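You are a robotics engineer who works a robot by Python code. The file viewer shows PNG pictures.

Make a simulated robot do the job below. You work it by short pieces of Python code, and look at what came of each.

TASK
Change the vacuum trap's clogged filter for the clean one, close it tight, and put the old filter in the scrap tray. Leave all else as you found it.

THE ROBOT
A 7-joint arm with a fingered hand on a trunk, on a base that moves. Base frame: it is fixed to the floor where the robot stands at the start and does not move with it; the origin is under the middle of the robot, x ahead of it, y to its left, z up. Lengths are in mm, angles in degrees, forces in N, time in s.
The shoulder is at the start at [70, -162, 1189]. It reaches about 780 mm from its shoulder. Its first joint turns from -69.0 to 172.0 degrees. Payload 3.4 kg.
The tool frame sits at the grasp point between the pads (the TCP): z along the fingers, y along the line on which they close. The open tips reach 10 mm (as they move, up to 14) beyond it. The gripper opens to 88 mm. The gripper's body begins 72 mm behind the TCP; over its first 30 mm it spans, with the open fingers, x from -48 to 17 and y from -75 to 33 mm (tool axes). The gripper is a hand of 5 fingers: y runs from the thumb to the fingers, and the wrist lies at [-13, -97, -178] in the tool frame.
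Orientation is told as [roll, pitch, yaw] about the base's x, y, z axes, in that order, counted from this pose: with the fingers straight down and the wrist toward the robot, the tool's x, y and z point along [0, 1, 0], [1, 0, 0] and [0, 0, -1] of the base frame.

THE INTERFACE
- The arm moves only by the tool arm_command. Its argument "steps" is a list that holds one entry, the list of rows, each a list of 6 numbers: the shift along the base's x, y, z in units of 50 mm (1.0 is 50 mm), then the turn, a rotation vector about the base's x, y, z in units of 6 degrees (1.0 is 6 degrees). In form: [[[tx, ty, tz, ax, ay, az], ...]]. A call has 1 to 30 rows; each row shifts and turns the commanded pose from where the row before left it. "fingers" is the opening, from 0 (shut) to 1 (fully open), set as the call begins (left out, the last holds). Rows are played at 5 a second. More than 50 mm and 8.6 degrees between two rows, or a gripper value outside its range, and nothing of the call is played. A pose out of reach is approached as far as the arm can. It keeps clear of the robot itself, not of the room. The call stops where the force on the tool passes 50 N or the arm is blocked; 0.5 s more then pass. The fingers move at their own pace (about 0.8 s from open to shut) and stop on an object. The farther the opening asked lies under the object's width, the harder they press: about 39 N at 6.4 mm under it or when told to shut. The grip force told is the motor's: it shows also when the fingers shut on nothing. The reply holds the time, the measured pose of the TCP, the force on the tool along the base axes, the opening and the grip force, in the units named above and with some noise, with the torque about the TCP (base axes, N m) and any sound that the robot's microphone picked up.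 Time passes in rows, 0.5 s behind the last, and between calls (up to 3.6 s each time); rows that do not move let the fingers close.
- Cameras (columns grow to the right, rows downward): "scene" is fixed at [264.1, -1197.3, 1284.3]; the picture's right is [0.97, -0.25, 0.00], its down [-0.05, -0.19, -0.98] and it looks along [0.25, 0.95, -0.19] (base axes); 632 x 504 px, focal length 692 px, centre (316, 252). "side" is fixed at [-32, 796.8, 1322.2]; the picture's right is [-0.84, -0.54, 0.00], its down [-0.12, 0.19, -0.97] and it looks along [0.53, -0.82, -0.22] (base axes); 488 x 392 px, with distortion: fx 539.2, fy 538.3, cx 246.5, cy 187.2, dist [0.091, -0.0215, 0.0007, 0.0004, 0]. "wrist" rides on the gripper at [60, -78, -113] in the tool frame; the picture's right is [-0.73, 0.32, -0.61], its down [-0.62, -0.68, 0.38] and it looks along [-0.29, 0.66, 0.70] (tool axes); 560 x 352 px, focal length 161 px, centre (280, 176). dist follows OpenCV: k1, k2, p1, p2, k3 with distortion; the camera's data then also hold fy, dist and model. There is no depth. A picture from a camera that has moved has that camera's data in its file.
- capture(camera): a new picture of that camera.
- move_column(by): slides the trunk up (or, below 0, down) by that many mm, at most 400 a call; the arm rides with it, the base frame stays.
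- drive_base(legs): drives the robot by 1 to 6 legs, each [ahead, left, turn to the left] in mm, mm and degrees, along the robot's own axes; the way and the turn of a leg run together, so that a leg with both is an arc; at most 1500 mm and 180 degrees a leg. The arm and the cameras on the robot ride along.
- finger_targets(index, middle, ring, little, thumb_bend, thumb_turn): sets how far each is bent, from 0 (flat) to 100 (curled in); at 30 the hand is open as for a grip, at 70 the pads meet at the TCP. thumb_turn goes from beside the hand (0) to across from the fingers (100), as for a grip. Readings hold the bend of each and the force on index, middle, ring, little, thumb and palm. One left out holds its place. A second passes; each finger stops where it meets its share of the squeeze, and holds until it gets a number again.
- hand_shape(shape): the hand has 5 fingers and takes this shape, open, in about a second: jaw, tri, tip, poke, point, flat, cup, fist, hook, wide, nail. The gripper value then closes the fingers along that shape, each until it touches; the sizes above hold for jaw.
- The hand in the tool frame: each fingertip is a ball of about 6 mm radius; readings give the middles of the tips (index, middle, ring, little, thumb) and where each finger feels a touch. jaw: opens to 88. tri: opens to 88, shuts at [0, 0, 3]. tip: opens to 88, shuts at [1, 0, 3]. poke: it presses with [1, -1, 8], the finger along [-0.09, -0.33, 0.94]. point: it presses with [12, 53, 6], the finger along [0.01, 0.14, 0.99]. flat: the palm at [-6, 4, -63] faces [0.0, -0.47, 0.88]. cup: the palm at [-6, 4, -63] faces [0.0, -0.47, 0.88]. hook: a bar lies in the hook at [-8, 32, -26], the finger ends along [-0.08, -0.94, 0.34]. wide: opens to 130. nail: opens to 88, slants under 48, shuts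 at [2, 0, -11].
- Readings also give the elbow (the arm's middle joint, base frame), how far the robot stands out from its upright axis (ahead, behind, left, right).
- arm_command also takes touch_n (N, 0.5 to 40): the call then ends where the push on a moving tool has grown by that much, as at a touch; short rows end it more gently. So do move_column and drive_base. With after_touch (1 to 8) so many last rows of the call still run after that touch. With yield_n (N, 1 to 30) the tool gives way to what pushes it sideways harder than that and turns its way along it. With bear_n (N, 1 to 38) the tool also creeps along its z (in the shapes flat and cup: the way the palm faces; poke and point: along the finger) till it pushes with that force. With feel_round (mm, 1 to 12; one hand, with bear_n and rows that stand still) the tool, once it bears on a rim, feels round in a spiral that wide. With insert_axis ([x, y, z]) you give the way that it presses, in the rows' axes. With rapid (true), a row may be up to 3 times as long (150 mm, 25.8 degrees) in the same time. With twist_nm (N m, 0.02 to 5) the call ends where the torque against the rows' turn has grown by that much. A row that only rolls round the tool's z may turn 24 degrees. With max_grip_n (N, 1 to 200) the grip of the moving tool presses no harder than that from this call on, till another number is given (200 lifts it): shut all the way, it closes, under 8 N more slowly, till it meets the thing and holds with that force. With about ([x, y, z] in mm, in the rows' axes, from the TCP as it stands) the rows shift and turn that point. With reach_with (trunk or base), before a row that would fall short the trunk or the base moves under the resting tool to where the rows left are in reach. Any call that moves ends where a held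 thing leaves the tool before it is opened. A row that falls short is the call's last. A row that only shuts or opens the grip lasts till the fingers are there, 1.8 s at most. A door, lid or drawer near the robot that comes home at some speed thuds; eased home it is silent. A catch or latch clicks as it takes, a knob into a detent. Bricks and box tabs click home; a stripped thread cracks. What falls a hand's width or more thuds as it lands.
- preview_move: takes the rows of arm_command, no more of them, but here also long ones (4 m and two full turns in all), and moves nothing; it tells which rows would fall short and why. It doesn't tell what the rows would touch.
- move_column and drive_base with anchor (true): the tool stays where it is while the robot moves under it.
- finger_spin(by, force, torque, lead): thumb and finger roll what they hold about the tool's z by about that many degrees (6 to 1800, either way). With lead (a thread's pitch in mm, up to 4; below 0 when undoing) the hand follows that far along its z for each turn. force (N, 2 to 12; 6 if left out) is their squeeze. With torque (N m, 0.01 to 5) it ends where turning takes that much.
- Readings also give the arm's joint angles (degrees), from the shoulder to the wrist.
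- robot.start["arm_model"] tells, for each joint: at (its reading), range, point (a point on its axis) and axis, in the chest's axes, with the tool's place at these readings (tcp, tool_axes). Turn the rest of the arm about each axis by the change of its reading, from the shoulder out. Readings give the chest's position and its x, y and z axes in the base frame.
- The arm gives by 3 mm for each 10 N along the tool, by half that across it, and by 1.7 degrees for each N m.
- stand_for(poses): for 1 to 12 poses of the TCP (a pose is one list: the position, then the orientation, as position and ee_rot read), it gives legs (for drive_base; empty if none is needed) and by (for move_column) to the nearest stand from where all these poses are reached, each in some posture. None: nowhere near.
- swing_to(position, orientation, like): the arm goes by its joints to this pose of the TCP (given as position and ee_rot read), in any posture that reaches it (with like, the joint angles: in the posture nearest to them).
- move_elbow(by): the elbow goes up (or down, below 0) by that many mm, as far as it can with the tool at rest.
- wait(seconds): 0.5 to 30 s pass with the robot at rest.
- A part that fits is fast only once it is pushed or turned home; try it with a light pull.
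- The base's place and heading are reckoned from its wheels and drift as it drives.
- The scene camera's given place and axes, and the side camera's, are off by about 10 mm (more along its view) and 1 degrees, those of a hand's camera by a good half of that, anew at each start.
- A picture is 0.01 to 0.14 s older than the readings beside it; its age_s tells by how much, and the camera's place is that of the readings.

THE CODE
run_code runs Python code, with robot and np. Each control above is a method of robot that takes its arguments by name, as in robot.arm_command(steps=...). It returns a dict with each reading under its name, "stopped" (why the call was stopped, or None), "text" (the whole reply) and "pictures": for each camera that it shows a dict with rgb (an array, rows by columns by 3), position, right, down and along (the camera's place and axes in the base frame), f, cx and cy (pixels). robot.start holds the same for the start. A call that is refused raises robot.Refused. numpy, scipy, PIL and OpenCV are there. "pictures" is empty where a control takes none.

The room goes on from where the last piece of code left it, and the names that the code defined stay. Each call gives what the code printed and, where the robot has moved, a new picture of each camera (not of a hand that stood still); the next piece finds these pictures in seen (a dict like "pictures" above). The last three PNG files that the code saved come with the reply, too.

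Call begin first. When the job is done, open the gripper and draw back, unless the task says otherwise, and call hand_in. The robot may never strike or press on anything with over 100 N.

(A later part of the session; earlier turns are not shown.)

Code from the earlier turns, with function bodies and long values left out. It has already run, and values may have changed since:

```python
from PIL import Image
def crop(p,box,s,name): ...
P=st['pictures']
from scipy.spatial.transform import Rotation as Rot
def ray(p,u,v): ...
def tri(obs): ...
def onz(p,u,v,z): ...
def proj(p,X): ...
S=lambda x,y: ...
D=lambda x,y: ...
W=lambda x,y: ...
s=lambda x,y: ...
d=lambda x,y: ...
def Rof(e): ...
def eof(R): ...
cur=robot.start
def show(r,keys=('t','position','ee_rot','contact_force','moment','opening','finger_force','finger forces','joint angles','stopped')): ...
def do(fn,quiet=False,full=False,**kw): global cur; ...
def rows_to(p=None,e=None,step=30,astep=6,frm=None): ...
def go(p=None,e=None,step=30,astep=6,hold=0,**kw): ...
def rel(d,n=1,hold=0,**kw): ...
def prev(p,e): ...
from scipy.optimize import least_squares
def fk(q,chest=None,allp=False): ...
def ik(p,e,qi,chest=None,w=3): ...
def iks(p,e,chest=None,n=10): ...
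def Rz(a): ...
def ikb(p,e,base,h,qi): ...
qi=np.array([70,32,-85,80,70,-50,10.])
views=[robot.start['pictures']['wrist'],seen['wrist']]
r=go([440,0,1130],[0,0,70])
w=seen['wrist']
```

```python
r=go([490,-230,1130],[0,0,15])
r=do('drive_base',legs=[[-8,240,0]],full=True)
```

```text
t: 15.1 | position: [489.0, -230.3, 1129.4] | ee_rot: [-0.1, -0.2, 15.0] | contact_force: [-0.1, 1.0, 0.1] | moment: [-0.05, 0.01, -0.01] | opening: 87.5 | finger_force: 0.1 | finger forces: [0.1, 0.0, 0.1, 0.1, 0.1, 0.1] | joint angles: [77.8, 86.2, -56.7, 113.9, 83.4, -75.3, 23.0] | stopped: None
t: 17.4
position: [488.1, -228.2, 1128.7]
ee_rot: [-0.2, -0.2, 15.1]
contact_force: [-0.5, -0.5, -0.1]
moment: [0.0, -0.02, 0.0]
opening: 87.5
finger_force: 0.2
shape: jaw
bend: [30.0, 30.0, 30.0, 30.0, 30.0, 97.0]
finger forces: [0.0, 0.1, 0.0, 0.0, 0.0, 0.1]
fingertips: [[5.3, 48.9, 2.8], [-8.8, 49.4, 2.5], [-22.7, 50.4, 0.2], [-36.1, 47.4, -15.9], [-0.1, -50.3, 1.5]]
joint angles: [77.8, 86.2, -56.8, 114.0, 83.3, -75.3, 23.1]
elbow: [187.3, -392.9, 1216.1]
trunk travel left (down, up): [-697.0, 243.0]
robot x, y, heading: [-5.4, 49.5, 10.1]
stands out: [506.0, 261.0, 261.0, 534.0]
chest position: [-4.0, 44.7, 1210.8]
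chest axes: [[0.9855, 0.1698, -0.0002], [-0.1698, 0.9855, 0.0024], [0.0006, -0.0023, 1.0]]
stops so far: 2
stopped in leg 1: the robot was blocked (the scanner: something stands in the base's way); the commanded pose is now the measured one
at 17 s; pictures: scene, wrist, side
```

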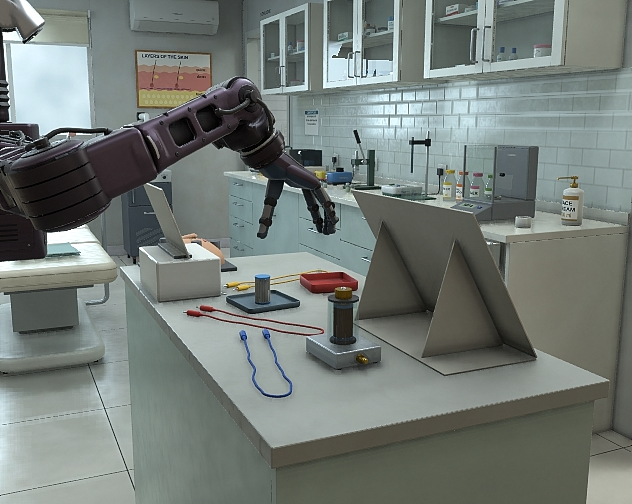

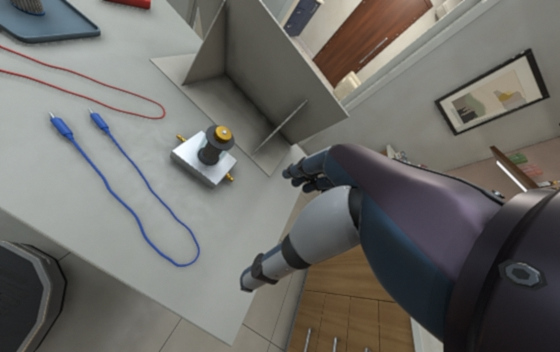

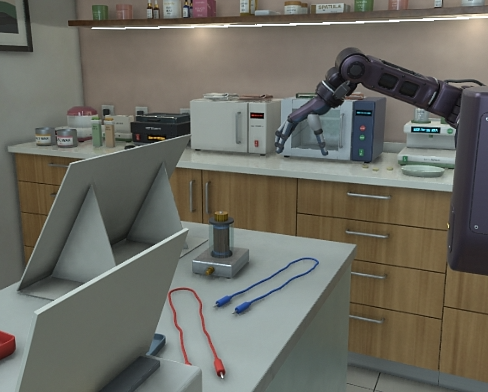

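```python
views.append(seen['wrist'])
print('clean top',tri([(views[2],814/3,415/3),(P['scene'],261.3,276.5)]))
print('red tray',onz(views[2],888/3,387/3,897),onz(views[2],945/3,424/3,897),onz(views[2],880/3,450/3,897))
print('red tray scene',[onz(P['scene'],215+u/8,260+v/8,895) for u,v in((685,118),(775,195),(1140,170),(1025,97))])
print('stud',tri([(views[0],156.2,10),(views[1],245,147),(views[2],309,314),(views[3],224,132)]))
for hd in (10,30,45,60):
  for h in (1150,1230):
    base=[-5,48,hd]
    print('stand',base,h)
    for p,ys in (([600,-96,950],(-20,10,40)),([600,-96,1100],(-20,10,40)),([520,255,930],(10,35,60)),([680,330,930],(10,30,50))):
        o=[]
        for y in ys:
            q,er,m=ikb(p,[0,0,y],base,h,qi);o.append(f"y{y}: err {er:.0f} m {m:.0f} {np.round(q).astype(int)}")
        print('  ',p,' | '.join(o))
```

```text
clean top (array([531.8, 290.3, 933.1]), [6.0, 6.0])
red tray [670.7 455.6 897. ] [784.5 457.7 897. ] [658.1 337.2 897. ]
red tray scene [array([650.4, 432.8, 895. ]), array([652.9, 329.4, 895. ]), array([765.8, 331.9, 895. ]), array([761. , 434.1, 895. ])]
stud (array([ 587.9, -102.2, 1016.2]), [2.1, 3.1, 3.5, 1.7])
stand [-5, 48, 10] 1150
   [600, -96, 950] y-20: err 0 m 13 [ 107   48 -119   99   60  -68   91] | y10: err 0 m 23 [ 92  58 -97  99  63 -58  50] | y40: err 0 m 29 [ 84  59 -86  89  87 -52  -1]
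   [600, -96, 1100] y-20: err 0 m 10 [ 132   43 -127   94   83  -71   77] | y10: err 0 m 16 [ 121   54 -110   93   85  -65   41] | y40: err 0 m 18 [ 113   56 -100   83  104  -63   -3]
   [520, 255, 930] y10: err 0 m 17 [ 102    0 -115   83   66  -64   94] | y35: err 0 m 25 [  94    9 -104   85   61  -56   65] | y60: err 0 m 31 [ 87  13 -94  81  74 -50  24]
   [680, 330, 930] y10: err 51 m 0 [ 83 -23 -83  12  54 -50  45] | y30: err 47 m 3 [ 83 -20 -77  12  62 -44  17] | y50: err 53 m 5 [ 82 -18 -70  12  74 -44 -13]
stand [-5, 48, 10] 1230
   [600, -96, 950] y-20: err 0 m 15 [  91   48 -112   96   48  -66   94] | y10: err 0 m 28 [ 74  56 -88  95  52 -53  51] | y40: err 0 m 35 [ 68  57 -77  85  80 -46  -3]
   [600, -96, 1100] y-20: err 0 m 12 [ 120   47 -124   99   70  -69   85] | y10: err 0 m 20 [ 106   57 -104   98   73  -61   46] | y40: err 0 m 24 [ 98  59 -93  88  95 -57  -1]
   [520, 255, 930] y10: err 0 m 16 [  88   -1 -113   78   52  -65   95] | y35: err 0 m 25 [  79    8 -100   81   48  -56   63] | y60: err 0 m 33 [ 74  11 -89  76  63 -48  20]
   [680, 330, 930] y10: err 62 m 1 [ 75 -22 -78  12  41 -43  49] | y30: err 57 m 3 [ 74 -20 -68  12  48 -37  19] | y50: err 63 m 5 [ 74 -18 -71  12  71 -36 -14]
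stand [-5, 48, 30] 1150
   [600, -96, 950] y-20: err 0 m 2 [  97   82 -103  111   52  -79   84] | y10: err 0 m 22 [ 50  89 -54 109  61 -59  48] | y40: err 0 m 33 [ 14  91 -20  99  91 -48  -2]
   [600, -96, 1100] y-20: err 15 m 0 [ 156   70 -147  103   75  -81   74] | y10: err 0 m 0 [ 134   84 -112  104   76  -81   38] | y40: err 0 m 4 [111  85 -88  94  94 -77  -1]
   [520, 255, 930] y10: err 0 m 15 [ 108   25 -125  101   62  -66  107] | y35: err 0 m 21 [  97   37 -109  104   55  -60   75] | y60: err 0 m 29 [ 87  42 -94 100  66 -52  36]
   [680, 330, 930] y10: err 3 m 11 [ 84  -2 -77  13  52 -58  43] | y30: err 0 m 20 [ 84   5 -78  22  65 -53  21] | y50: err 5 m 11 [ 84   4 -68  13  77 -51 -15]
stand [-5, 48, 30] 1230
   [600, -96, 950] y-20: err 0 m 11 [ 74  80 -93 108  43 -70  92] | y10: err 0 m 33 [ 41  86 -58 106  51 -48  56] | y40: err 0 m 44 [ 25  86 -42  96  86 -37  -2]
   [600, -96, 1100] y-20: err 0 m 0 [ 143   78 -141  111   63  -81   81] | y10: err 0 m 10 [ 79  89 -69 109  69 -71  42] | y40: err 0 m 19 [ 59  90 -49  98  92 -62  -1]
   [520, 255, 930] y10: err 0 m 14 [  94   25 -121   97   50  -67  109] | y35: err 0 m 22 [  81   36 -102   99   43  -59   76] | y60: err 0 m 32 [ 72  40 -87  95  55 -49  34]
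   [680, 330, 930] y10: err 12 m 10 [ 76  -3 -72  12  43 -49  46] | y30: err 8 m 10 [ 76   0 -71  12  58 -43  16] | y50: err 14 m 10 [ 76   3 -70  12  79 -42 -17]
stand [-5, 48, 45] 1150
   [600, -96, 950] y-20: err 0 m 28 [ 16 117 -47 116  58 -52 100] | y10: err 0 m 32 [ 45 115 -68 112  67 -37  55] | y40: err 0 m 34 [ 66 113 -81 101 103 -38 -10]
   [600, -96, 1100] y-20: err 0 m 17 [ 23 130 -33 110  86 -61  76] | y10: err 0 m 23 [ 41 124 -43 107  94 -55  35] | y40: err 0 m 23 [ 49 119 -47  96 116 -58 -12]
   [520, 255, 930] y10: err 0 m 9 [ 112   47 -129  113   57  -72  110] | y35: err 0 m 16 [  97   60 -108  115   51  -65   77] | y60: err 0 m 27 [ 83  65 -89 110  63 -54  38]
   [680, 330, 930] y10: err 0 m 19 [  91   33 -103   54   64  -62   67] | y30: err 0 m 26 [ 86  38 -91  56  66 -55  42] | y50: err 0 m 29 [ 82  39 -82  50  78 -52   8]
stand [-5, 48, 45] 1230
   [600, -96, 950] y-20: err 0 m 30 [ 11 106 -50 112  44 -51 110] | y10: err 0 m 35 [ 31 108 -71 109  43 -27  79] | y40: err 0 m 40 [ 56 107 -90  98 107 -21 -15]
   [600, -96, 1100] y-20: err 0 m 23 [ 21 124 -42 115  72 -55  89] | y10: err 0 m 28 [ 47 119 -58 112  81 -47  44] | y40: err 0 m 32 [ 62 115 -67 101 107 -49 -10]
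   [520, 255, 930] y10: err 0 m 9 [  95   47 -122  108   45  -72  113] | y35: err 0 m 19 [ 77  58 -98 110  39 -62  79] | y60: err 0 m 32 [ 63  62 -80 106  52 -49  39]
   [680, 330, 930] y10: err 0 m 24 [ 77  30 -91  46  53 -57  66] | y30: err 0 m 31 [ 73  34 -80  49  56 -50  39] | y50: err 0 m 35 [ 70  34 -71  42  72 -46   2]
stand [-5, 48, 60] 1150
   [600, -96, 950] y-20: err 0 m 18 [ 44 129 -81 116  57 -46  96] | y10: err 0 m 14 [ 45 133 -88 111  72 -20  54] | y40: err 0 m 15 [ 80 132 -94  99 108 -42 -21]
   [600, -96, 1100] y-20: err 0 m 8 [ 47 139 -59 110  85 -63  69] | y10: err 0 m 10 [ 65 137 -63 105  94 -60  27] | y40: err 0 m 13 [ 68 134 -65  93 117 -63 -19]
   [520, 255, 930] y10: err 0 m 0 [ 115   73 -129  122   51  -81  105] | y35: err 0 m 12 [ 78  84 -87 123  49 -69  73] | y60: err 0 m 26 [ 48  88 -56 118  63 -52  38]
   [680, 330, 930] y10: err 0 m 17 [  93   58 -104   70   60  -64   72] | y30: err 0 m 25 [ 84  63 -90  71  63 -56  47] | y50: err 0 m 30 [ 78  64 -80  66  77 -51  14]
stand [-5, 48, 60] 1230
   [600, -96, 950] y-20: err 0 m 28 [ 42 119 -92 112  40 -42 114] | y10: err 0 m 24 [  46  123 -100  107   31  -16   93] | y40: err 0 m 20 [  82  127 -110   95  111  -28  -27]
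   [600, -96, 1100] y-20: err 0 m 12 [ 48 135 -72 115  71 -54  81] | y10: err 0 m 11 [ 70 136 -79 110  83 -50  33] | y40: err 0 m 14 [ 77 133 -80  98 110 -54 -18]
   [520, 255, 930] y10: err 0 m 4 [  86   72 -112  117   39  -77  110] | y35: err 0 m 20 [ 57  80 -79 118  36 -61  80] | y60: err 0 m 31 [ 35  83 -56 113  50 -43  45]
   [680, 330, 930] y10: err 0 m 22 [ 76  55 -92  64  52 -59  75] | y30: err 0 m 31 [ 67  59 -78  65  56 -50  48] | y50: err 0 m 37 [ 62  60 -68  60  72 -44  12]
at 17 s; pictures: none, as the robot has not moved
```

```python
r=do('move_column',by=25)
r=do('drive_base',legs=[[0,0,35]],full=True)
```

```text
t: 18.5 | position: [488.0, -229.0, 1152.4] | ee_rot: [-0.1, -0.2, 15.1] | contact_force: [-0.9, 0.2, 0.0] | moment: [0.01, 0.02, 0.03] | opening: 87.5 | finger_force: 0.0 | finger forces: [0.0, 0.1, 0.1, 0.0, 0.1, 0.0] | joint angles: [78.8, 86.2, -57.7, 113.9, 83.4, -75.3, 23.0] | stopped: None
t: 20.7
position: [559.6, 92.6, 1153.4]
ee_rot: [-0.2, -0.1, 48.7]
contact_force: [0.0, -0.2, -0.1]
moment: [0.0, -0.02, 0.0]
opening: 87.5
finger_force: 0.0
shape: jaw
bend: [30.0, 30.0, 30.0, 30.0, 30.0, 97.0]
finger forces: [0.0, 0.0, 0.0, 0.0, 0.0, 0.0]
fingertips: [[5.3, 48.9, 2.8], [-8.8, 49.4, 2.5], [-22.7, 50.4, 0.2], [-36.1, 47.4, -15.9], [-0.1, -50.3, 1.5]]
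joint angles: [78.8, 86.1, -57.7, 113.9, 83.4, -75.4, 23.0]
elbow: [401.2, -211.0, 1238.6]
trunk travel left (down, up): [-721.0, 219.0]
robot x, y, heading: [-5.5, 48.2, 43.5]
stands out: [505.0, 261.0, 261.0, 534.0]
chest position: [-3.9, 45.0, 1234.8]
chest axes: [[0.7254, 0.6883, 0.0001], [-0.6883, 0.7254, 0.0025], [0.0017, -0.0019, 1.0]]
stops so far: 2
at 21 s; pictures: scene, wrist, side
```

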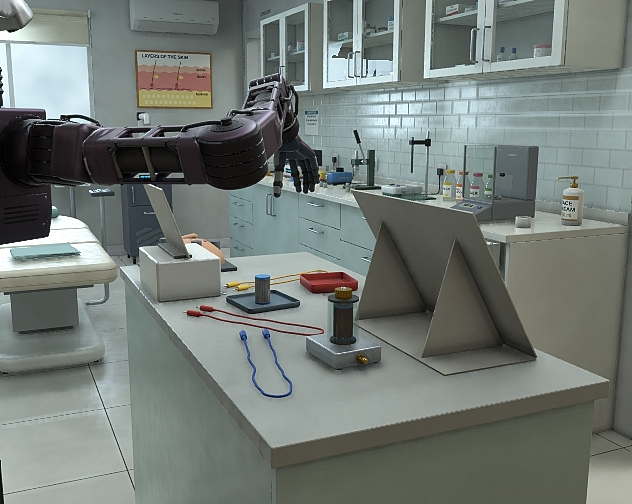

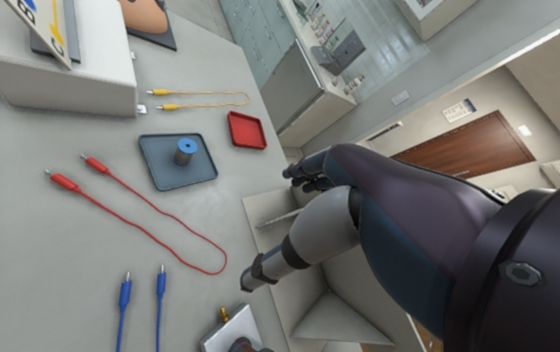

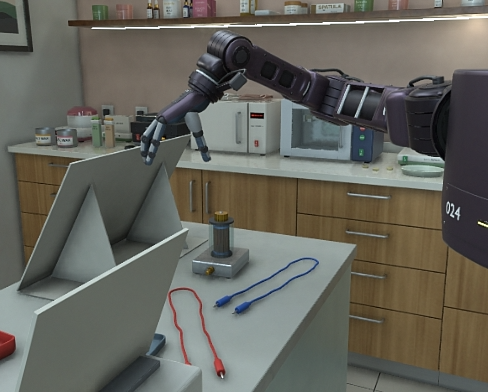

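```python
print('sign corner',tri([s(159,189),d(188,229)]),tri([s(143,183),d(36,312)]))
def cap(c='wrist'):
    r=robot.capture(camera=c);p=r['pictures'][c];p=dict(p);p['tcp']=np.array(r.get('position',cur['position']));p['e']=np.array(r.get('ee_rot',cur['ee_rot']));return p
V={}
V['a0']=cap();print({k:v for k,v in V['a0'].items() if k!='rgb'})
go([540,230,1020],[0,0,50],hold=1);V['a1']=cap()
go([540,285,985],[0,0,55],hold=1);V['a2']=cap()
def mosaic(items,name,sz=400):
    ims=[]
    for p,X,hw in items:
        u,v=proj(p,X);u=int(round(u));v=int(round(v))
        im=Image.fromarray(p['rgb']).crop((u-hw,v-hw,u+hw,v+hw)).resize((sz,sz),Image.BICUBIC);ims.append(im);print('crop origin',u-hw,v-hw,'scale',sz/2/hw)
    nc=min(3,len(ims));nr=(len(ims)+nc-1)//nc
    M=Image.new('RGB',(sz*nc,sz*nr))
    for i,im in enumerate(ims): M.paste(im,(sz*(i%nc),sz*(i//nc)))
    M.save(name)
mosaic([(V[k],[532,288,915],40) for k in('a0','a1','a2')],'a.png',480)
```

```text
sign corner (array([ 320.5,  355.7, 1135.8]), [12.6, 12.6]) (array([ 290.5,  567.2, 1131.6]), [14.5, 14.5])
{'position': array([ 462. ,   73.7, 1266.6]), 'right': array([ 0.8, -0.2,  0.6]), 'down': array([ 0. , -0.9, -0.4]), 'along': array([ 0.7,  0.3, -0.7]), 'f': 160.9, 'cx': 280.0, 'cy': 176.0, 'age_s': 0.034, 'tcp': array([ 559.6,   92.6, 1153.4]), 'e': array([-0.2, -0.1, 48.7])}
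t: 22.7 | position: [540.8, 229.6, 1018.7] | ee_rot: [0.2, -0.2, 50.1] | contact_force: [-0.8, 0.3, 0.0] | moment: [0.02, -0.02, -0.01] | opening: 87.5 | finger_force: 0.0 | finger forces: [0.0, 0.0, 0.0, 0.0, 0.0, 0.1] | joint angles: [65.8, 64.0, -66.6, 111.0, 57.0, -65.9, 42.0] | stopped: None
t: 23.8 | position: [539.4, 285.1, 986.9] | ee_rot: [0.0, 0.2, 54.7] | contact_force: [-1.0, -0.6, 0.1] | moment: [0.01, 0.0, -0.02] | opening: 87.5 | finger_force: 0.1 | finger forces: [0.0, 0.0, 0.0, 0.0, 0.1, 0.0] | joint angles: [66.5, 53.8, -70.7, 100.9, 54.8, -62.4, 38.2] | stopped: None
crop origin 143 108 scale 6.0
crop origin 183 147 scale 6.0
crop origin 199 179 scale 6.0
at 24 s; pictures: scene, wrist, side, a.png
```

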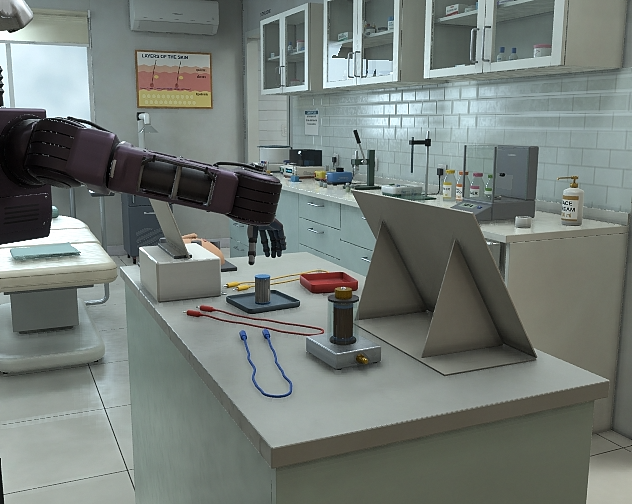

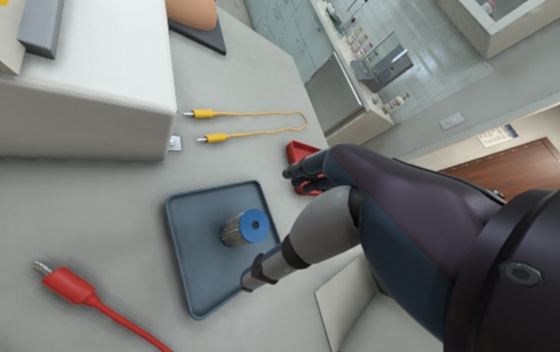

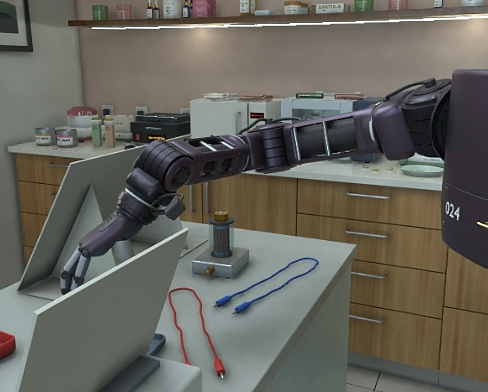

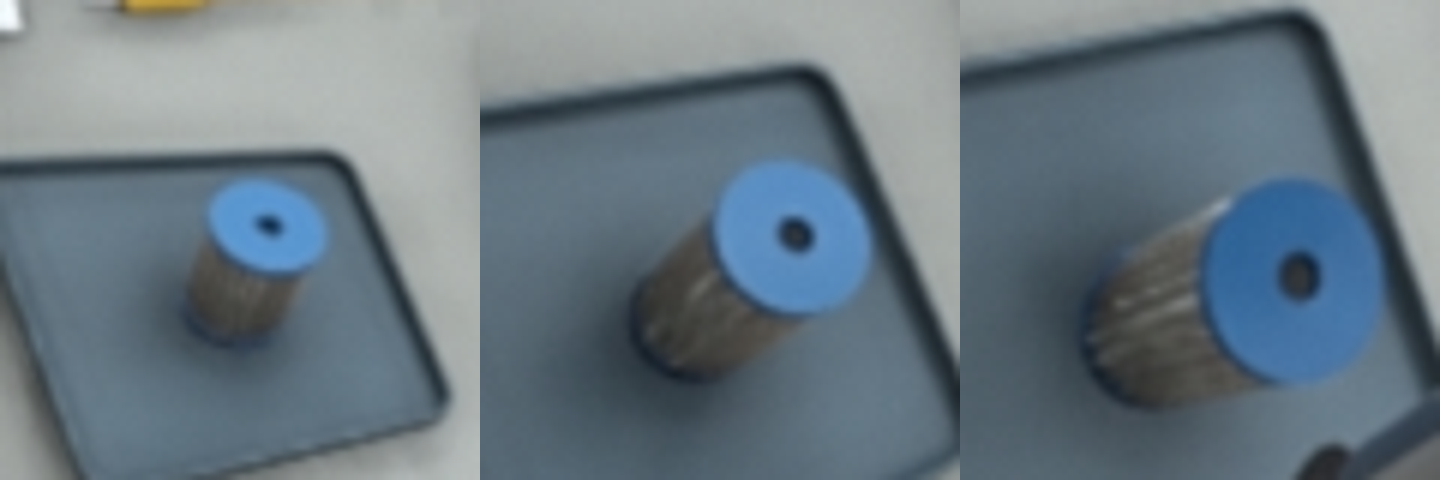

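```python
np.set_printoptions(precision=2,suppress=True,linewidth=150)
def look(name,p,e):
    r=go(p,e,hold=2,quiet=True); 
    if r['stopped'] or 'out of reach' in r['text']: print(r['text'])
    V[name]=cap(); print(name,V[name]['tcp'],V[name]['e'],cur['joint angles'])
look('a3',[545,265,985],[0,0,25])
look('a4',[570,250,985],[0,0,80])
look('a5',[520,215,985],[0,0,30])
look('a6',[580,225,1000],[0,0,45])
mosaic([(V[k],[532,288,925],40) for k in('a3','a4','a5','a6')],'a.png',400)
go([540,150,1090],[0,0,35],quiet=True)
look('b0',[560,-100,1090],[0,0,15])
look('b1',[580,-125,1060],[0,0,10])
look('b2',[590,-140,1060],[0,0,45])
look('b3',[540,-120,1060],[0,0,-15])
look('b4',[600,-150,1060],[0,0,20])
mosaic([(V[k],[592,-100,985],50) for k in('b0','b1','b2','b3','b4')],'b.png',500)
```

```text
a3 [545.  264.5 984.4] [ 0.1  0.  24.9] [71.1, 52.5, -78.4, 106.0, 42.6, -78.4, 74.6]
a4 [569.8 250.5 985.5] [ 0.1 -0.1 80.1] [71.7, 59.6, -77.7, 88.8, 87.3, -49.5, -10.8]
a5 [521.  214.7 985.6] [ 0.   0.  30.3] [71.5, 63.1, -81.8, 118.5, 43.1, -74.4, 74.3]
a6 [580.9 226.1 999.1] [-0.4  0.2 45. ] [74.5, 63.3, -80.5, 102.1, 57.2, -59.0, 44.4]
crop origin 189 168 scale 5.0
crop origin 190 139 scale 5.0
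crop origin 190 123 scale 5.0
crop origin 153 136 scale 5.0
b0 [ 561.4 -100.6 1089.8] [ 0.3  0.1 15.3] [82.3, 117.0, -78.6, 120.3, 74.1, -61.3, 37.1]
b1 [ 578.6 -125.6 1059.8] [-0.2 -0.1  9.7] [80.9, 116.7, -84.3, 116.2, 68.9, -56.2, 41.3]
b2 [ 589.6 -139.4 1061.2] [ 0.2  0.  45.1] [86.5, 114.7, -87.4, 97.4, 105.3, -54.6, -23.5]
b3 [ 539.6 -118.7 1060.1] [ -0.2  -0.1 -15.1] [75.0, 116.6, -81.0, 129.8, 55.3, -73.5, 80.1]
b4 [ 599.6 -150.7 1060.2] [ 0.2  0.3 19.8] [73.3, 116.6, -81.7, 104.6, 85.8, -45.9, 16.2]
crop origin 199 161 scale 5.0
crop origin 185 150 scale 5.0
crop origin 188 141 scale 5.0
crop origin 189 129 scale 5.0
crop origin 163 142 scale 5.0
at 44 s; pictures: scene, wrist, side, a.png, b.png
```

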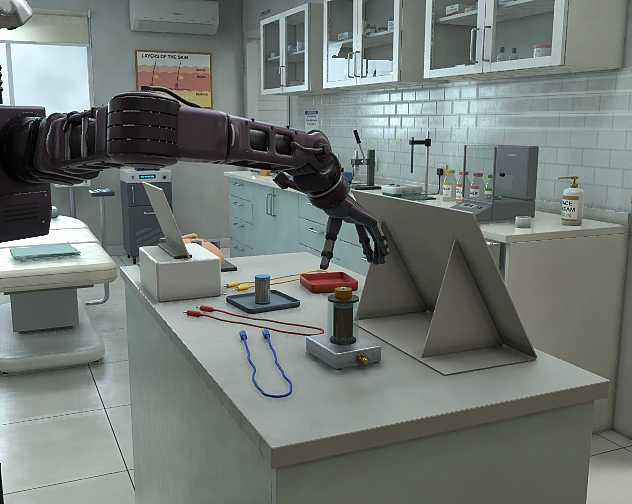

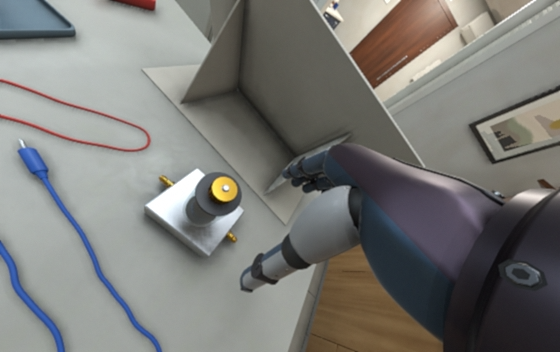

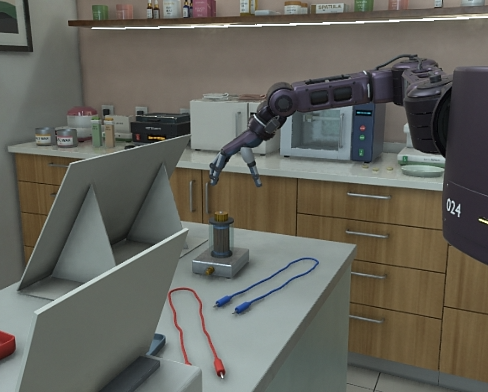

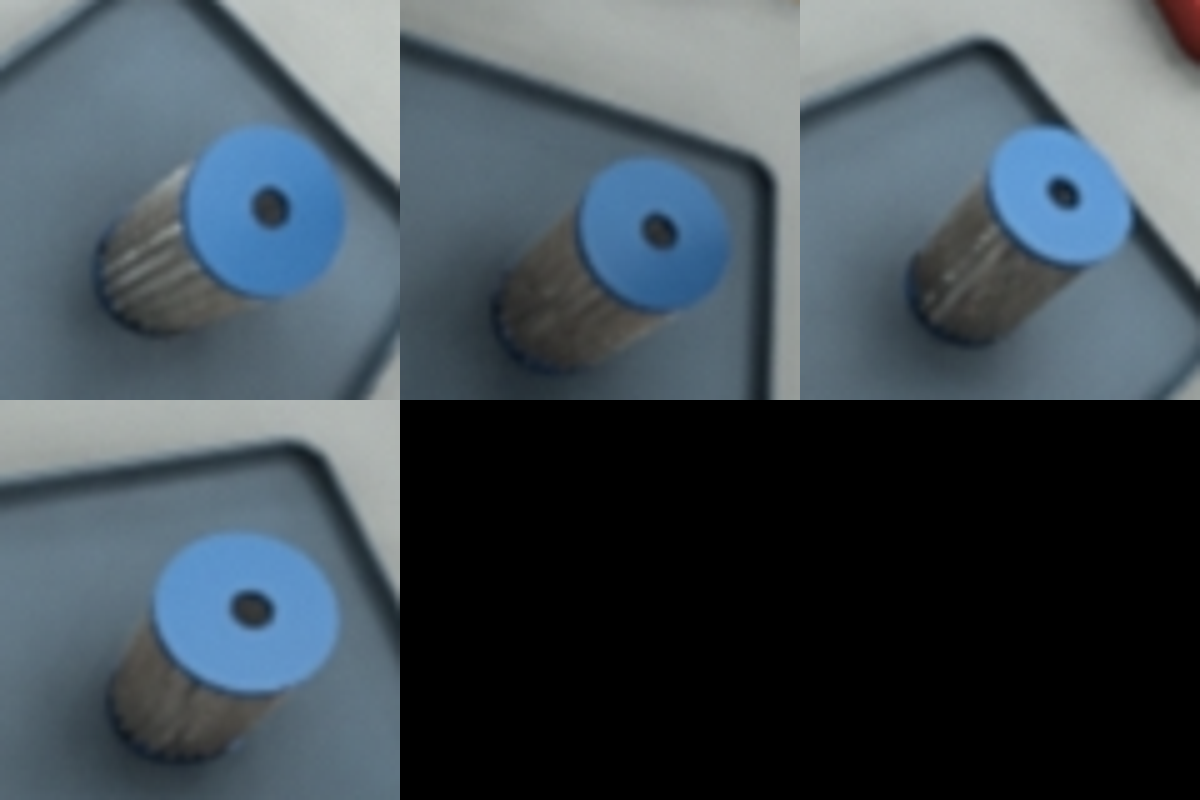

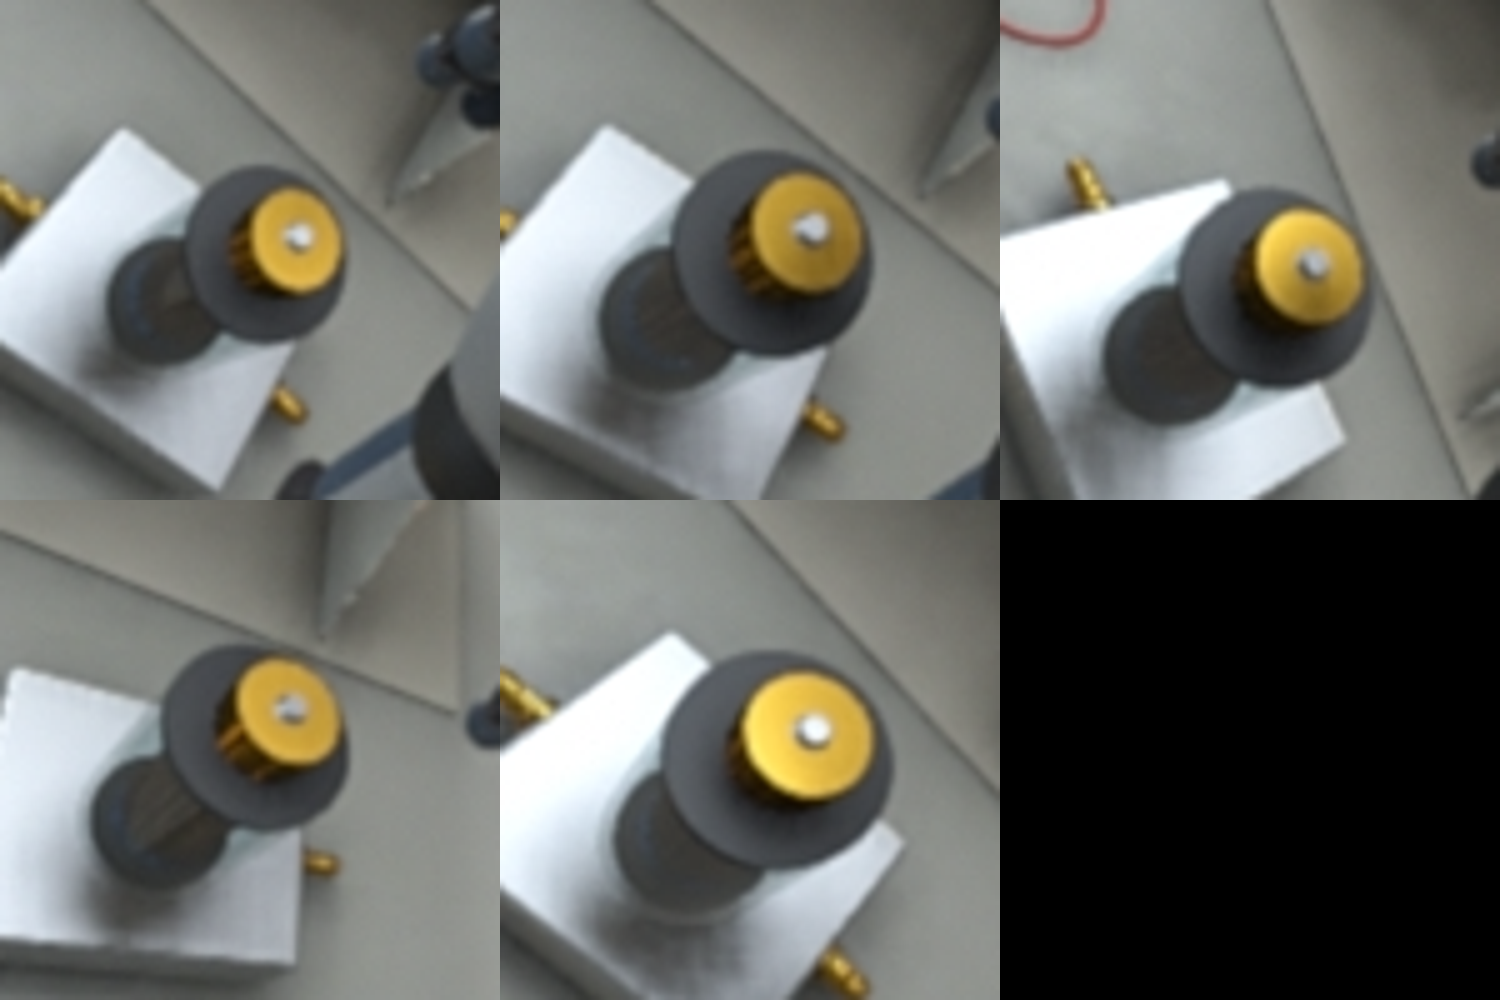

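```python
O={'a0':(143,108,6),'a1':(183,147,6),'a2':(199,179,6),'a3':(189,168,5),'a4':(190,139,5),'a5':(190,123,5),'a6':(153,136,5),'b0':(199,161,5),'b1':(185,150,5),'b2':(188,141,5),'b3':(189,129,5),'b4':(163,142,5)}
def px(k,x,y): o=O[k];return (k,o[0]+x/o[2],o[1]+y/o[2])
OBS={'hole':[px('a0',267,225),px('a1',317,234),px('a2',340,276),px('a3',270,207),px('a4',259,231),px('a5',263,194),px('a6',252,209)],
'stud':[px('b0',299,236),px('b1',313,227),px('b2',315,264),px('b3',292,207),px('b4',315,231)],
'cA':[px('b0',124,127),px('b1',107,124),px('b2',226,180),px('b3',17,168),px('b4',172,132)],
'cB':[px('b2',345,437),px('b4',404,343)],'cC':[px('b0',218,490),px('b3',294,464)],
'gus':[px('b0',388,207),px('b1',422,197),px('b2',463,418),px('b3',323,138)]}
def corr(p,c):
    Rc=np.array([p['right'],p['down'],p['along']]).T
    Rn=Rc@Rot.from_rotvec(np.radians(c[3:6])).as_matrix()
    q=dict(p);q['position']=p['position']+Rc@c[:3];q['right'],q['down'],q['along']=Rn.T;return q
names=list(OBS)
X0=[tri([(V[k],u,v) for k,u,v in OBS[n]]) for n in names]
for n,x in zip(names,X0): print(n,x)
def res(z):
    c=z[:6];o=[c[:3]/4*0.5,c[3:]/0.6*0.5]
    for i,n in enumerate(names):
        for k,u,v in OBS[n]: o.append(proj(corr(V[k],c),z[6+3*i:9+3*i])-[u,v])
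    return np.concatenate(o)
sol=least_squares(res,np.r_[np.zeros(6),np.concatenate([x[0] for x in X0])])
C=sol.x[:6];print('C',C,'rms',np.sqrt(np.mean(sol.fun[6:]**2)))
cov=np.linalg.inv(sol.jac.T@sol.jac)*0.25
for i,n in enumerate(names): print(n,sol.x[6+3*i:9+3*i],np.sqrt(np.diag(cov))[6+3*i:9+3*i])
p=corr(V['b4'],C);Rt=Rof(V['b4']['e'])
im=Image.fromarray(p['rgb']).crop((220,140,350,310)).resize((780,1020),Image.BICUBIC)
from PIL import ImageDraw
dr=ImageDraw.Draw(im)
for f in cur['fingertips']:
    for pp,col in((p,'lime'),(V['b4'],'red')):
        u,v=(proj(pp,V['b4']['tcp']+Rt@f)-[220,140])*6;dr.ellipse((u-4,v-4,u+4,v+4),fill=col)
im.save('a.png')
```

```text
hole (array([538.29, 278.85, 941.48]), [3.4, 0.9, 2.4, 1.7, 5.2, 1.6, 1.1])
stud (array([ 606.35, -106.27,  990.53]), [1.0, 0.9, 1.4, 0.4, 1.6])
cA (array([638.62, -40.71, 889.34]), [0.8, 0.1, 1.9, 0.3, 2.1])
cB (array([ 665.17, -151.63,  886.85]), [1.3, 1.3])
cC (array([ 574.98, -175.33,  878.86]), [0.2, 0.2])
gus (array([ 750.35, -160.02,  854.53]), [2.3, 0.2, 2.1, 0.8])
C [ 0.59 -6.66  2.63  0.27  0.73 -0.34] rms 0.40898512088122096
hole [541.16 284.28 947.47] [0.63 0.63 4.15]
stud [ 607.06 -102.32 1003.72] [0.88 0.64 4.32]
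cA [637.06 -41.61 910.67] [1.41 0.82 5.13]
cB [ 662.3  -145.6   908.35] [ 5.9   1.11 11.06]
cC [ 569.87 -157.56  925.4 ] [ 4.    5.11 12.93]
gus [ 740.55 -152.47  881.88] [3.79 1.61 6.63]
at 44 s; pictures: a.png
```

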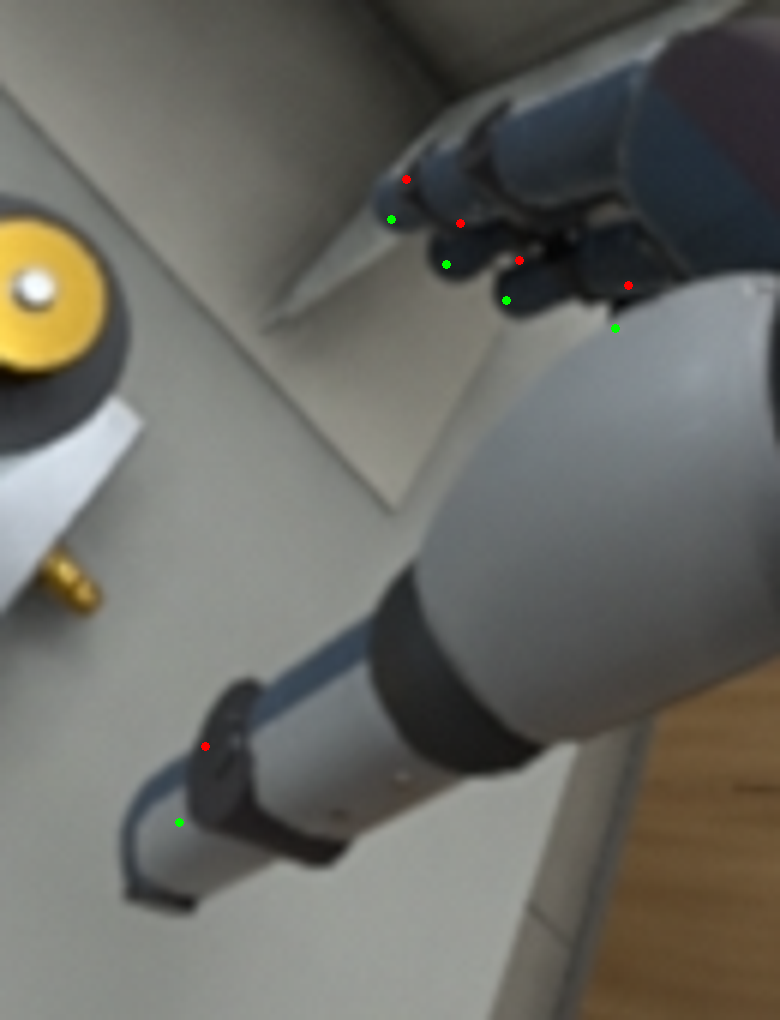

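```python
FT=np.array([[5.3, 48.9, 2.8], [-8.8, 49.4, 2.5], [-22.7, 50.4, 0.2], [-0.1, -50.3, 1.5]])
FP=np.array([[403,203],[456,258],[519,293],[165,852]])/6+[220,140]
def res(z):
    c=z[:6];o=[c[:3]/4*0.5,c[3:]/0.6*0.5]
    for i,n in enumerate(names):
        for k,u,v in OBS[n]: o.append(proj(corr(V[k],c),z[6+3*i:9+3*i])-[u,v])
    for f,uv in zip(FT,FP): o.append((proj(corr(V['b4'],c),V['b4']['tcp']+Rof(V['b4']['e'])@f)-uv)*0.5)
    return np.concatenate(o)
sol=least_squares(res,sol.x)
C=sol.x[:6];print('C',C,'rms',np.sqrt(np.mean(sol.fun[6:]**2)),sol.fun[-8:]*2)
cov=np.linalg.inv(sol.jac.T@sol.jac)*0.25
for i,n in enumerate(names): print(n,sol.x[6+3*i:9+3*i],np.sqrt(np.diag(cov))[6+3*i:9+3*i])
HOLE=sol.x[6:9].copy();STUD=sol.x[9:12].copy()
def overlay(p,circles,X,hw,sc=8,cc=True):
    p=corr(p,C) if cc else p
    u,v=np.round(proj(p,X)).astype(int)
    im=Image.fromarray(p['rgb']).crop((u-hw,v-hw,u+hw,v+hw)).resize((2*hw*sc,2*hw*sc),Image.BICUBIC);dr=ImageDraw.Draw(im)
    for c,r_,col in circles:
        for a in np.linspace(0,2*np.pi,48,endpoint=False):
            x,y=(proj(p,np.array(c)+[r_*np.cos(a),r_*np.sin(a),0])-[u-hw,v-hw])*sc;dr.ellipse((x-1,y-1,x+1,y+1),fill=col)
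    return im
def hcat(ims,name):
    M=Image.new('RGB',(sum(i.width for i in ims),max(i.height for i in ims)));x=0
    for i in ims: M.paste(i,(x,0));x+=i.width
    M.save(name)
Z=lambda z:np.array([0,0,z])
cs=[(STUD,3,'red'),(STUD-Z(2),14,'red'),(STUD-Z(17),14,'lime'),(STUD-Z(17),26,'cyan'),(STUD-Z(92),22,'magenta')]
hcat([overlay(V[k],cs,STUD-Z(30),42) for k in('b3','b4')],'a.png')
cs=[(HOLE,4,'red'),(HOLE,16,'red'),(HOLE-Z(62),16,'lime')]
hcat([overlay(V[k],cs,HOLE-Z(30),42) for k in('a2','a5')],'b.png')
```

```text
C [ 0.8  -6.01  7.32  0.14  0.3  -0.31] rms 0.4955534300232196 [-0.66  1.79 -0.11  0.28 -0.39  0.74  2.27 -2.09]
hole [542.17 284.31 945.08] [0.57 0.45 1.14]
stud [ 607.43 -102.65 1001.69] [0.86 0.48 1.57]
cA [637.12 -42.17 908.31] [1.39 0.78 3.  ]
cB [ 661.44 -145.2   907.3 ] [ 5.88  1.01 10.29]
cC [ 568.81 -155.39  927.65] [ 3.96  5.03 12.18]
gus [ 739.36 -151.84  879.13] [3.77 1.5  5.05]
at 44 s; pictures: a.png, b.png
```

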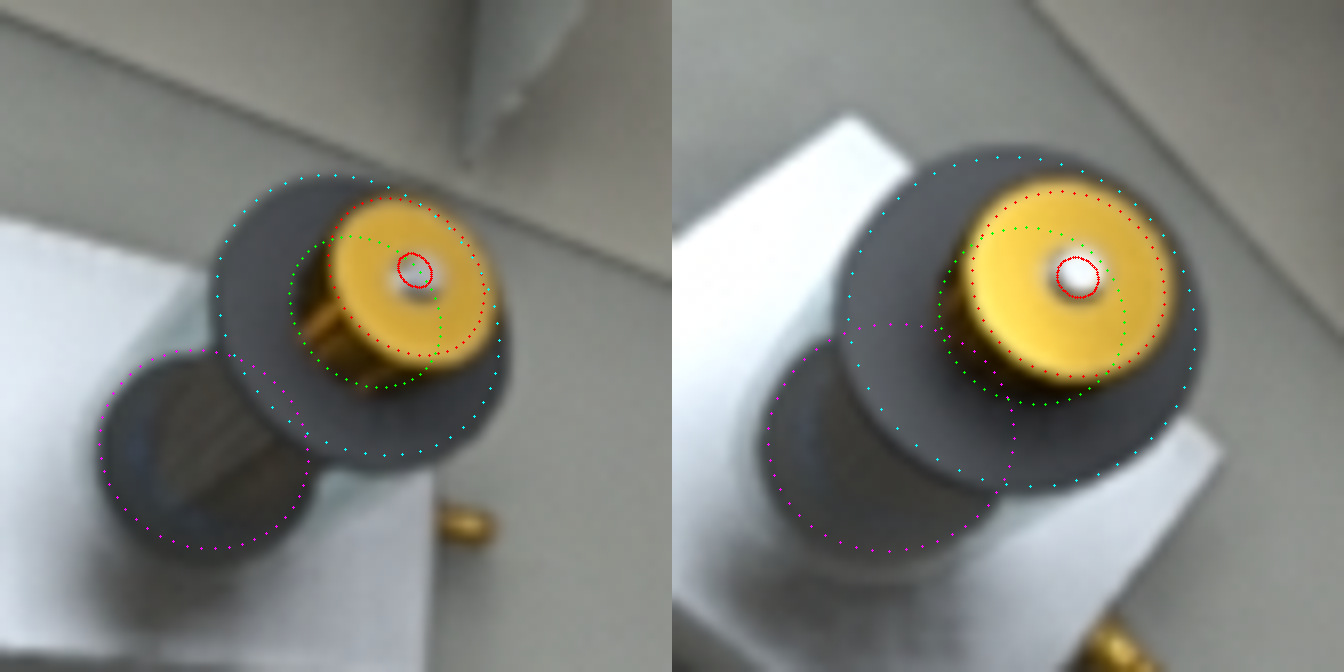

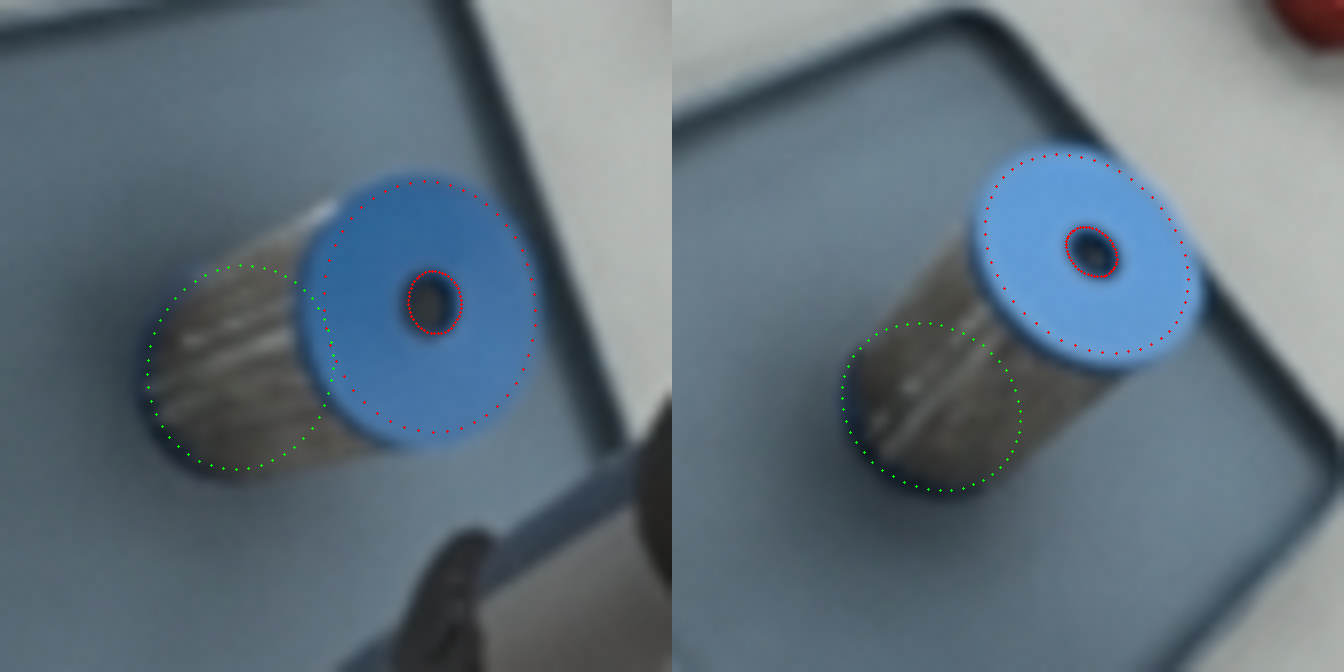

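```python
go([STUD[0],STUD[1],1050],[0,0,15],hold=1)
for sh in ('jaw','tri','tip'):
    r=do('hand_shape',shape=sh,quiet=True)
    for f in (0.8,0.64,0.5,0.41,0.34,0.25):
        r=do('arm_command',steps=[[[0]*6]*2],fingers=f,quiet=True);print(sh,f,r['opening'],r['fingertips'])
r=do('arm_command',steps=[[[0]*6]*2],fingers=0.5,full=True)
```

```text
t: 44.8 | position: [607.5, -102.0, 1049.5] | ee_rot: [0.0, -0.1, 15.2] | contact_force: [-0.1, -0.8, -0.9] | moment: [-0.01, 0.0, 0.0] | opening: 87.5 | finger_force: 0.0 | finger forces: [0.1, 0.0, 0.0, 0.0, 0.0, 0.0] | joint angles: [70.5, 110.8, -78.6, 109.6, 72.5, -49.5, 36.9] | stopped: None
jaw 0.8 70.9 [[5.3, 40.9, 3.2], [-8.5, 40.8, 4.3], [-22.9, 42.6, -0.6], [-36.3, 41.1, -12.8], [-0.4, -41.8, 3.0]]
jaw 0.64 56.6 [[6.0, 34.2, 3.6], [-9.3, 34.0, 4.0], [-22.8, 35.5, -0.4], [-35.1, 36.0, -9.9], [0.0, -34.0, 2.8]]
jaw 0.5 43.0 [[5.2, 26.6, 3.3], [-9.2, 27.4, 3.0], [-22.5, 29.2, 0.1], [-36.0, 30.4, -9.7], [-0.3, -28.3, 3.2]]
jaw 0.41 34.2 [[4.3, 24.3, 3.9], [-8.8, 24.0, 4.1], [-23.0, 25.5, 0.1], [-36.4, 27.0, -9.4], [-0.1, -23.4, 2.9]]
jaw 0.34 30.3 [[5.2, 20.8, 2.6], [-9.8, 20.7, 3.1], [-22.8, 20.7, 0.2], [-36.5, 22.8, -9.3], [-0.8, -21.5, 2.2]]
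jaw 0.25 21.4 [[5.5, 17.2, 2.4], [-9.2, 17.1, 4.2], [-23.3, 17.2, -0.3], [-35.5, 19.1, -10.7], [-0.1, -16.8, 2.2]]
tri 0.8 69.9 [[7.1, 41.5, 3.3], [-6.7, 41.4, 3.3], [-20.6, -6.5, -46.0], [-31.0, -6.5, -51.4], [-0.3, -40.0, 3.0]]
tri 0.64 56.2 [[7.0, 32.9, 2.4], [-6.4, 34.1, 3.1], [-20.6, -6.5, -46.0], [-29.7, -7.3, -51.8], [0.4, -35.2, 2.9]]
tri 0.5 43.2 [[6.7, 26.9, 2.9], [-7.3, 27.6, 2.7], [-20.5, -6.3, -47.0], [-29.9, -6.9, -50.4], [0.0, -28.3, 2.6]]
tri 0.41 34.8 [[8.2, 23.7, 4.3], [-6.5, 23.6, 2.5], [-20.9, -6.4, -45.5], [-31.3, -7.4, -52.4], [-0.4, -25.0, 2.4]]
tri 0.34 28.9 [[7.0, 20.6, 3.0], [-7.4, 21.1, 3.5], [-20.9, -6.4, -45.5], [-30.5, -7.2, -51.7], [-0.2, -20.5, 3.0]]
tri 0.25 20.8 [[7.3, 17.0, 2.6], [-7.4, 15.8, 2.6], [-21.2, -5.8, -46.4], [-30.6, -6.7, -53.1], [0.6, -15.5, 1.9]]
tip 0.8 67.9 [[0.2, 39.5, 2.7], [-7.7, -3.1, -39.9], [-21.2, -5.8, -46.4], [-30.2, -7.9, -51.9], [0.4, -39.9, 2.5]]
tip 0.64 55.7 [[0.4, 33.4, 3.0], [-7.9, -2.6, -39.6], [-21.3, -6.5, -45.0], [-30.8, -7.2, -52.8], [0.4, -34.1, 3.1]]
tip 0.5 43.5 [[0.4, 28.2, 2.5], [-8.2, -3.2, -39.9], [-21.3, -6.5, -45.0], [-30.8, -7.2, -52.8], [0.0, -28.0, 2.4]]
tip 0.41 36.0 [[-0.6, 24.1, 3.5], [-8.2, -4.4, -39.0], [-21.0, -5.6, -47.2], [-29.7, -6.2, -52.6], [0.4, -25.4, 2.8]]
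tip 0.34 26.3 [[-0.4, 20.4, 3.2], [-8.2, -4.4, -39.0], [-21.4, -6.0, -45.6], [-31.5, -7.1, -52.1], [0.6, -19.8, 2.1]]
tip 0.25 19.1 [[1.2, 16.2, 3.6], [-8.1, -4.0, -40.1], [-21.4, -6.0, -45.6], [-30.4, -7.1, -52.0], [0.1, -17.0, 2.5]]
t: 68.8
position: [608.4, -101.9, 1048.9]
ee_rot: [0.0, -0.1, 15.2]
contact_force: [0.3, -0.1, -0.7]
mean force: [0.02, -0.32, 0.06]
moment: [-0.01, 0.0, 0.0]
opening: 41.8
finger_force: 0.0
shape: tip
bend: [50.0, 93.0, 95.0, 96.0, 51.0, 100.0]
finger forces: [0.1, 0.0, 0.0, 0.0, 0.0, 0.0]
fingertips: [[-0.3, 27.2, 3.7], [-8.1, -4.0, -40.1], [-21.4, -6.0, -45.6], [-30.4, -7.1, -52.0], [-0.5, -28.1, 2.7]]
joint angles: [70.5, 110.9, -78.7, 109.7, 72.5, -49.3, 36.9]
elbow: [309.0, -289.2, 1266.5]
joints allow a turn about the tool's z of: [40.0, -80.0]
trunk travel left (down, up): [-721.0, 219.0]
robot x, y, heading: [-5.5, 48.1, 43.5]
stands out: [385.0, 261.0, 261.0, 586.0]
chest position: [-3.4, 43.8, 1232.0]
chest axes: [[0.7257, 0.6881, 0.0004], [-0.6881, 0.7257, 0.0026], [0.0015, -0.0022, 1.0]]
stops so far: 2
at 69 s; pictures: scene, wrist, side
```

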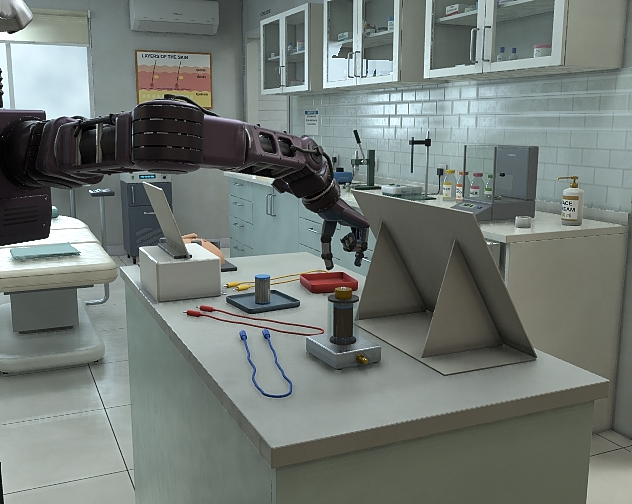

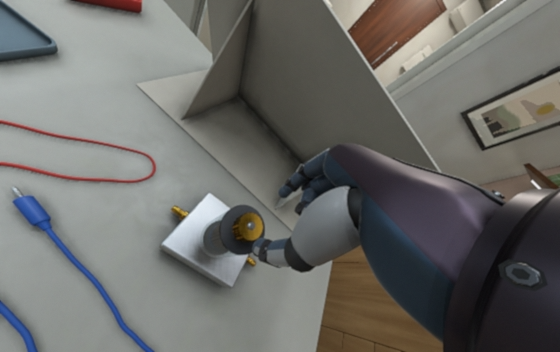

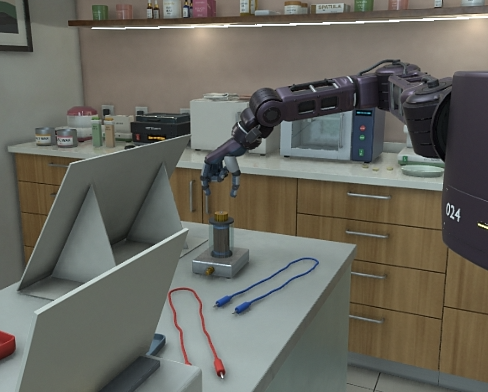

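```python
go([STUD[0],STUD[1],1014],[0,0,15],step=12,hold=2,fingers=0.46,touch_n=3)
def trio(X=None,name='a.png',hw=(34,28,55),sz=500):
    X=np.array(cur['position']) if X is None else np.array(X,float)
    ims=[]
    for c,h in zip(('scene','side','wrist'),hw):
        p=cap(c);LAST[c]=p
        if c=='wrist': uv=proj(corr(p,C),X)
        else: uv=proj(p,X)+OFF[c]
        u,v=np.round(uv).astype(int)
        ims.append(Image.fromarray(p['rgb']).crop((u-h,v-h,u+h,v+h)).resize((sz,sz),Image.BICUBIC));print(c,'origin',u-h,v-h,'scale',round(sz/2/h,3))
    hcat(ims,name)
LAST={}
OFF={'scene':np.array([343.3,288.0])-proj(P['scene'],STUD),'side':np.array([774/3.5,180+113/3.5])-proj(P['side'],STUD)};print(OFF)
trio(STUD)
```

```text
t: 70.7 | position: [607.7, -104.0, 1014.0] | ee_rot: [0.0, -0.1, 15.2] | contact_force: [-0.6, 0.2, 0.2] | moment: [0.05, 0.03, 0.02] | opening: 40.8 | finger_force: 0.1 | finger forces: [0.1, 0.1, 0.0, 0.0, 0.0, 0.0] | joint angles: [68.8, 109.7, -84.4, 108.9, 67.7, -42.9, 40.9] | stopped: None
{'scene': array([-5.26,  3.96]), 'side': array([-1.13, -6.61])}
scene origin 309 254 scale 7.353
side origin 193 184 scale 8.929
wrist origin 214 163 scale 4.545
at 71 s; pictures: scene, wrist, side, a.png
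```

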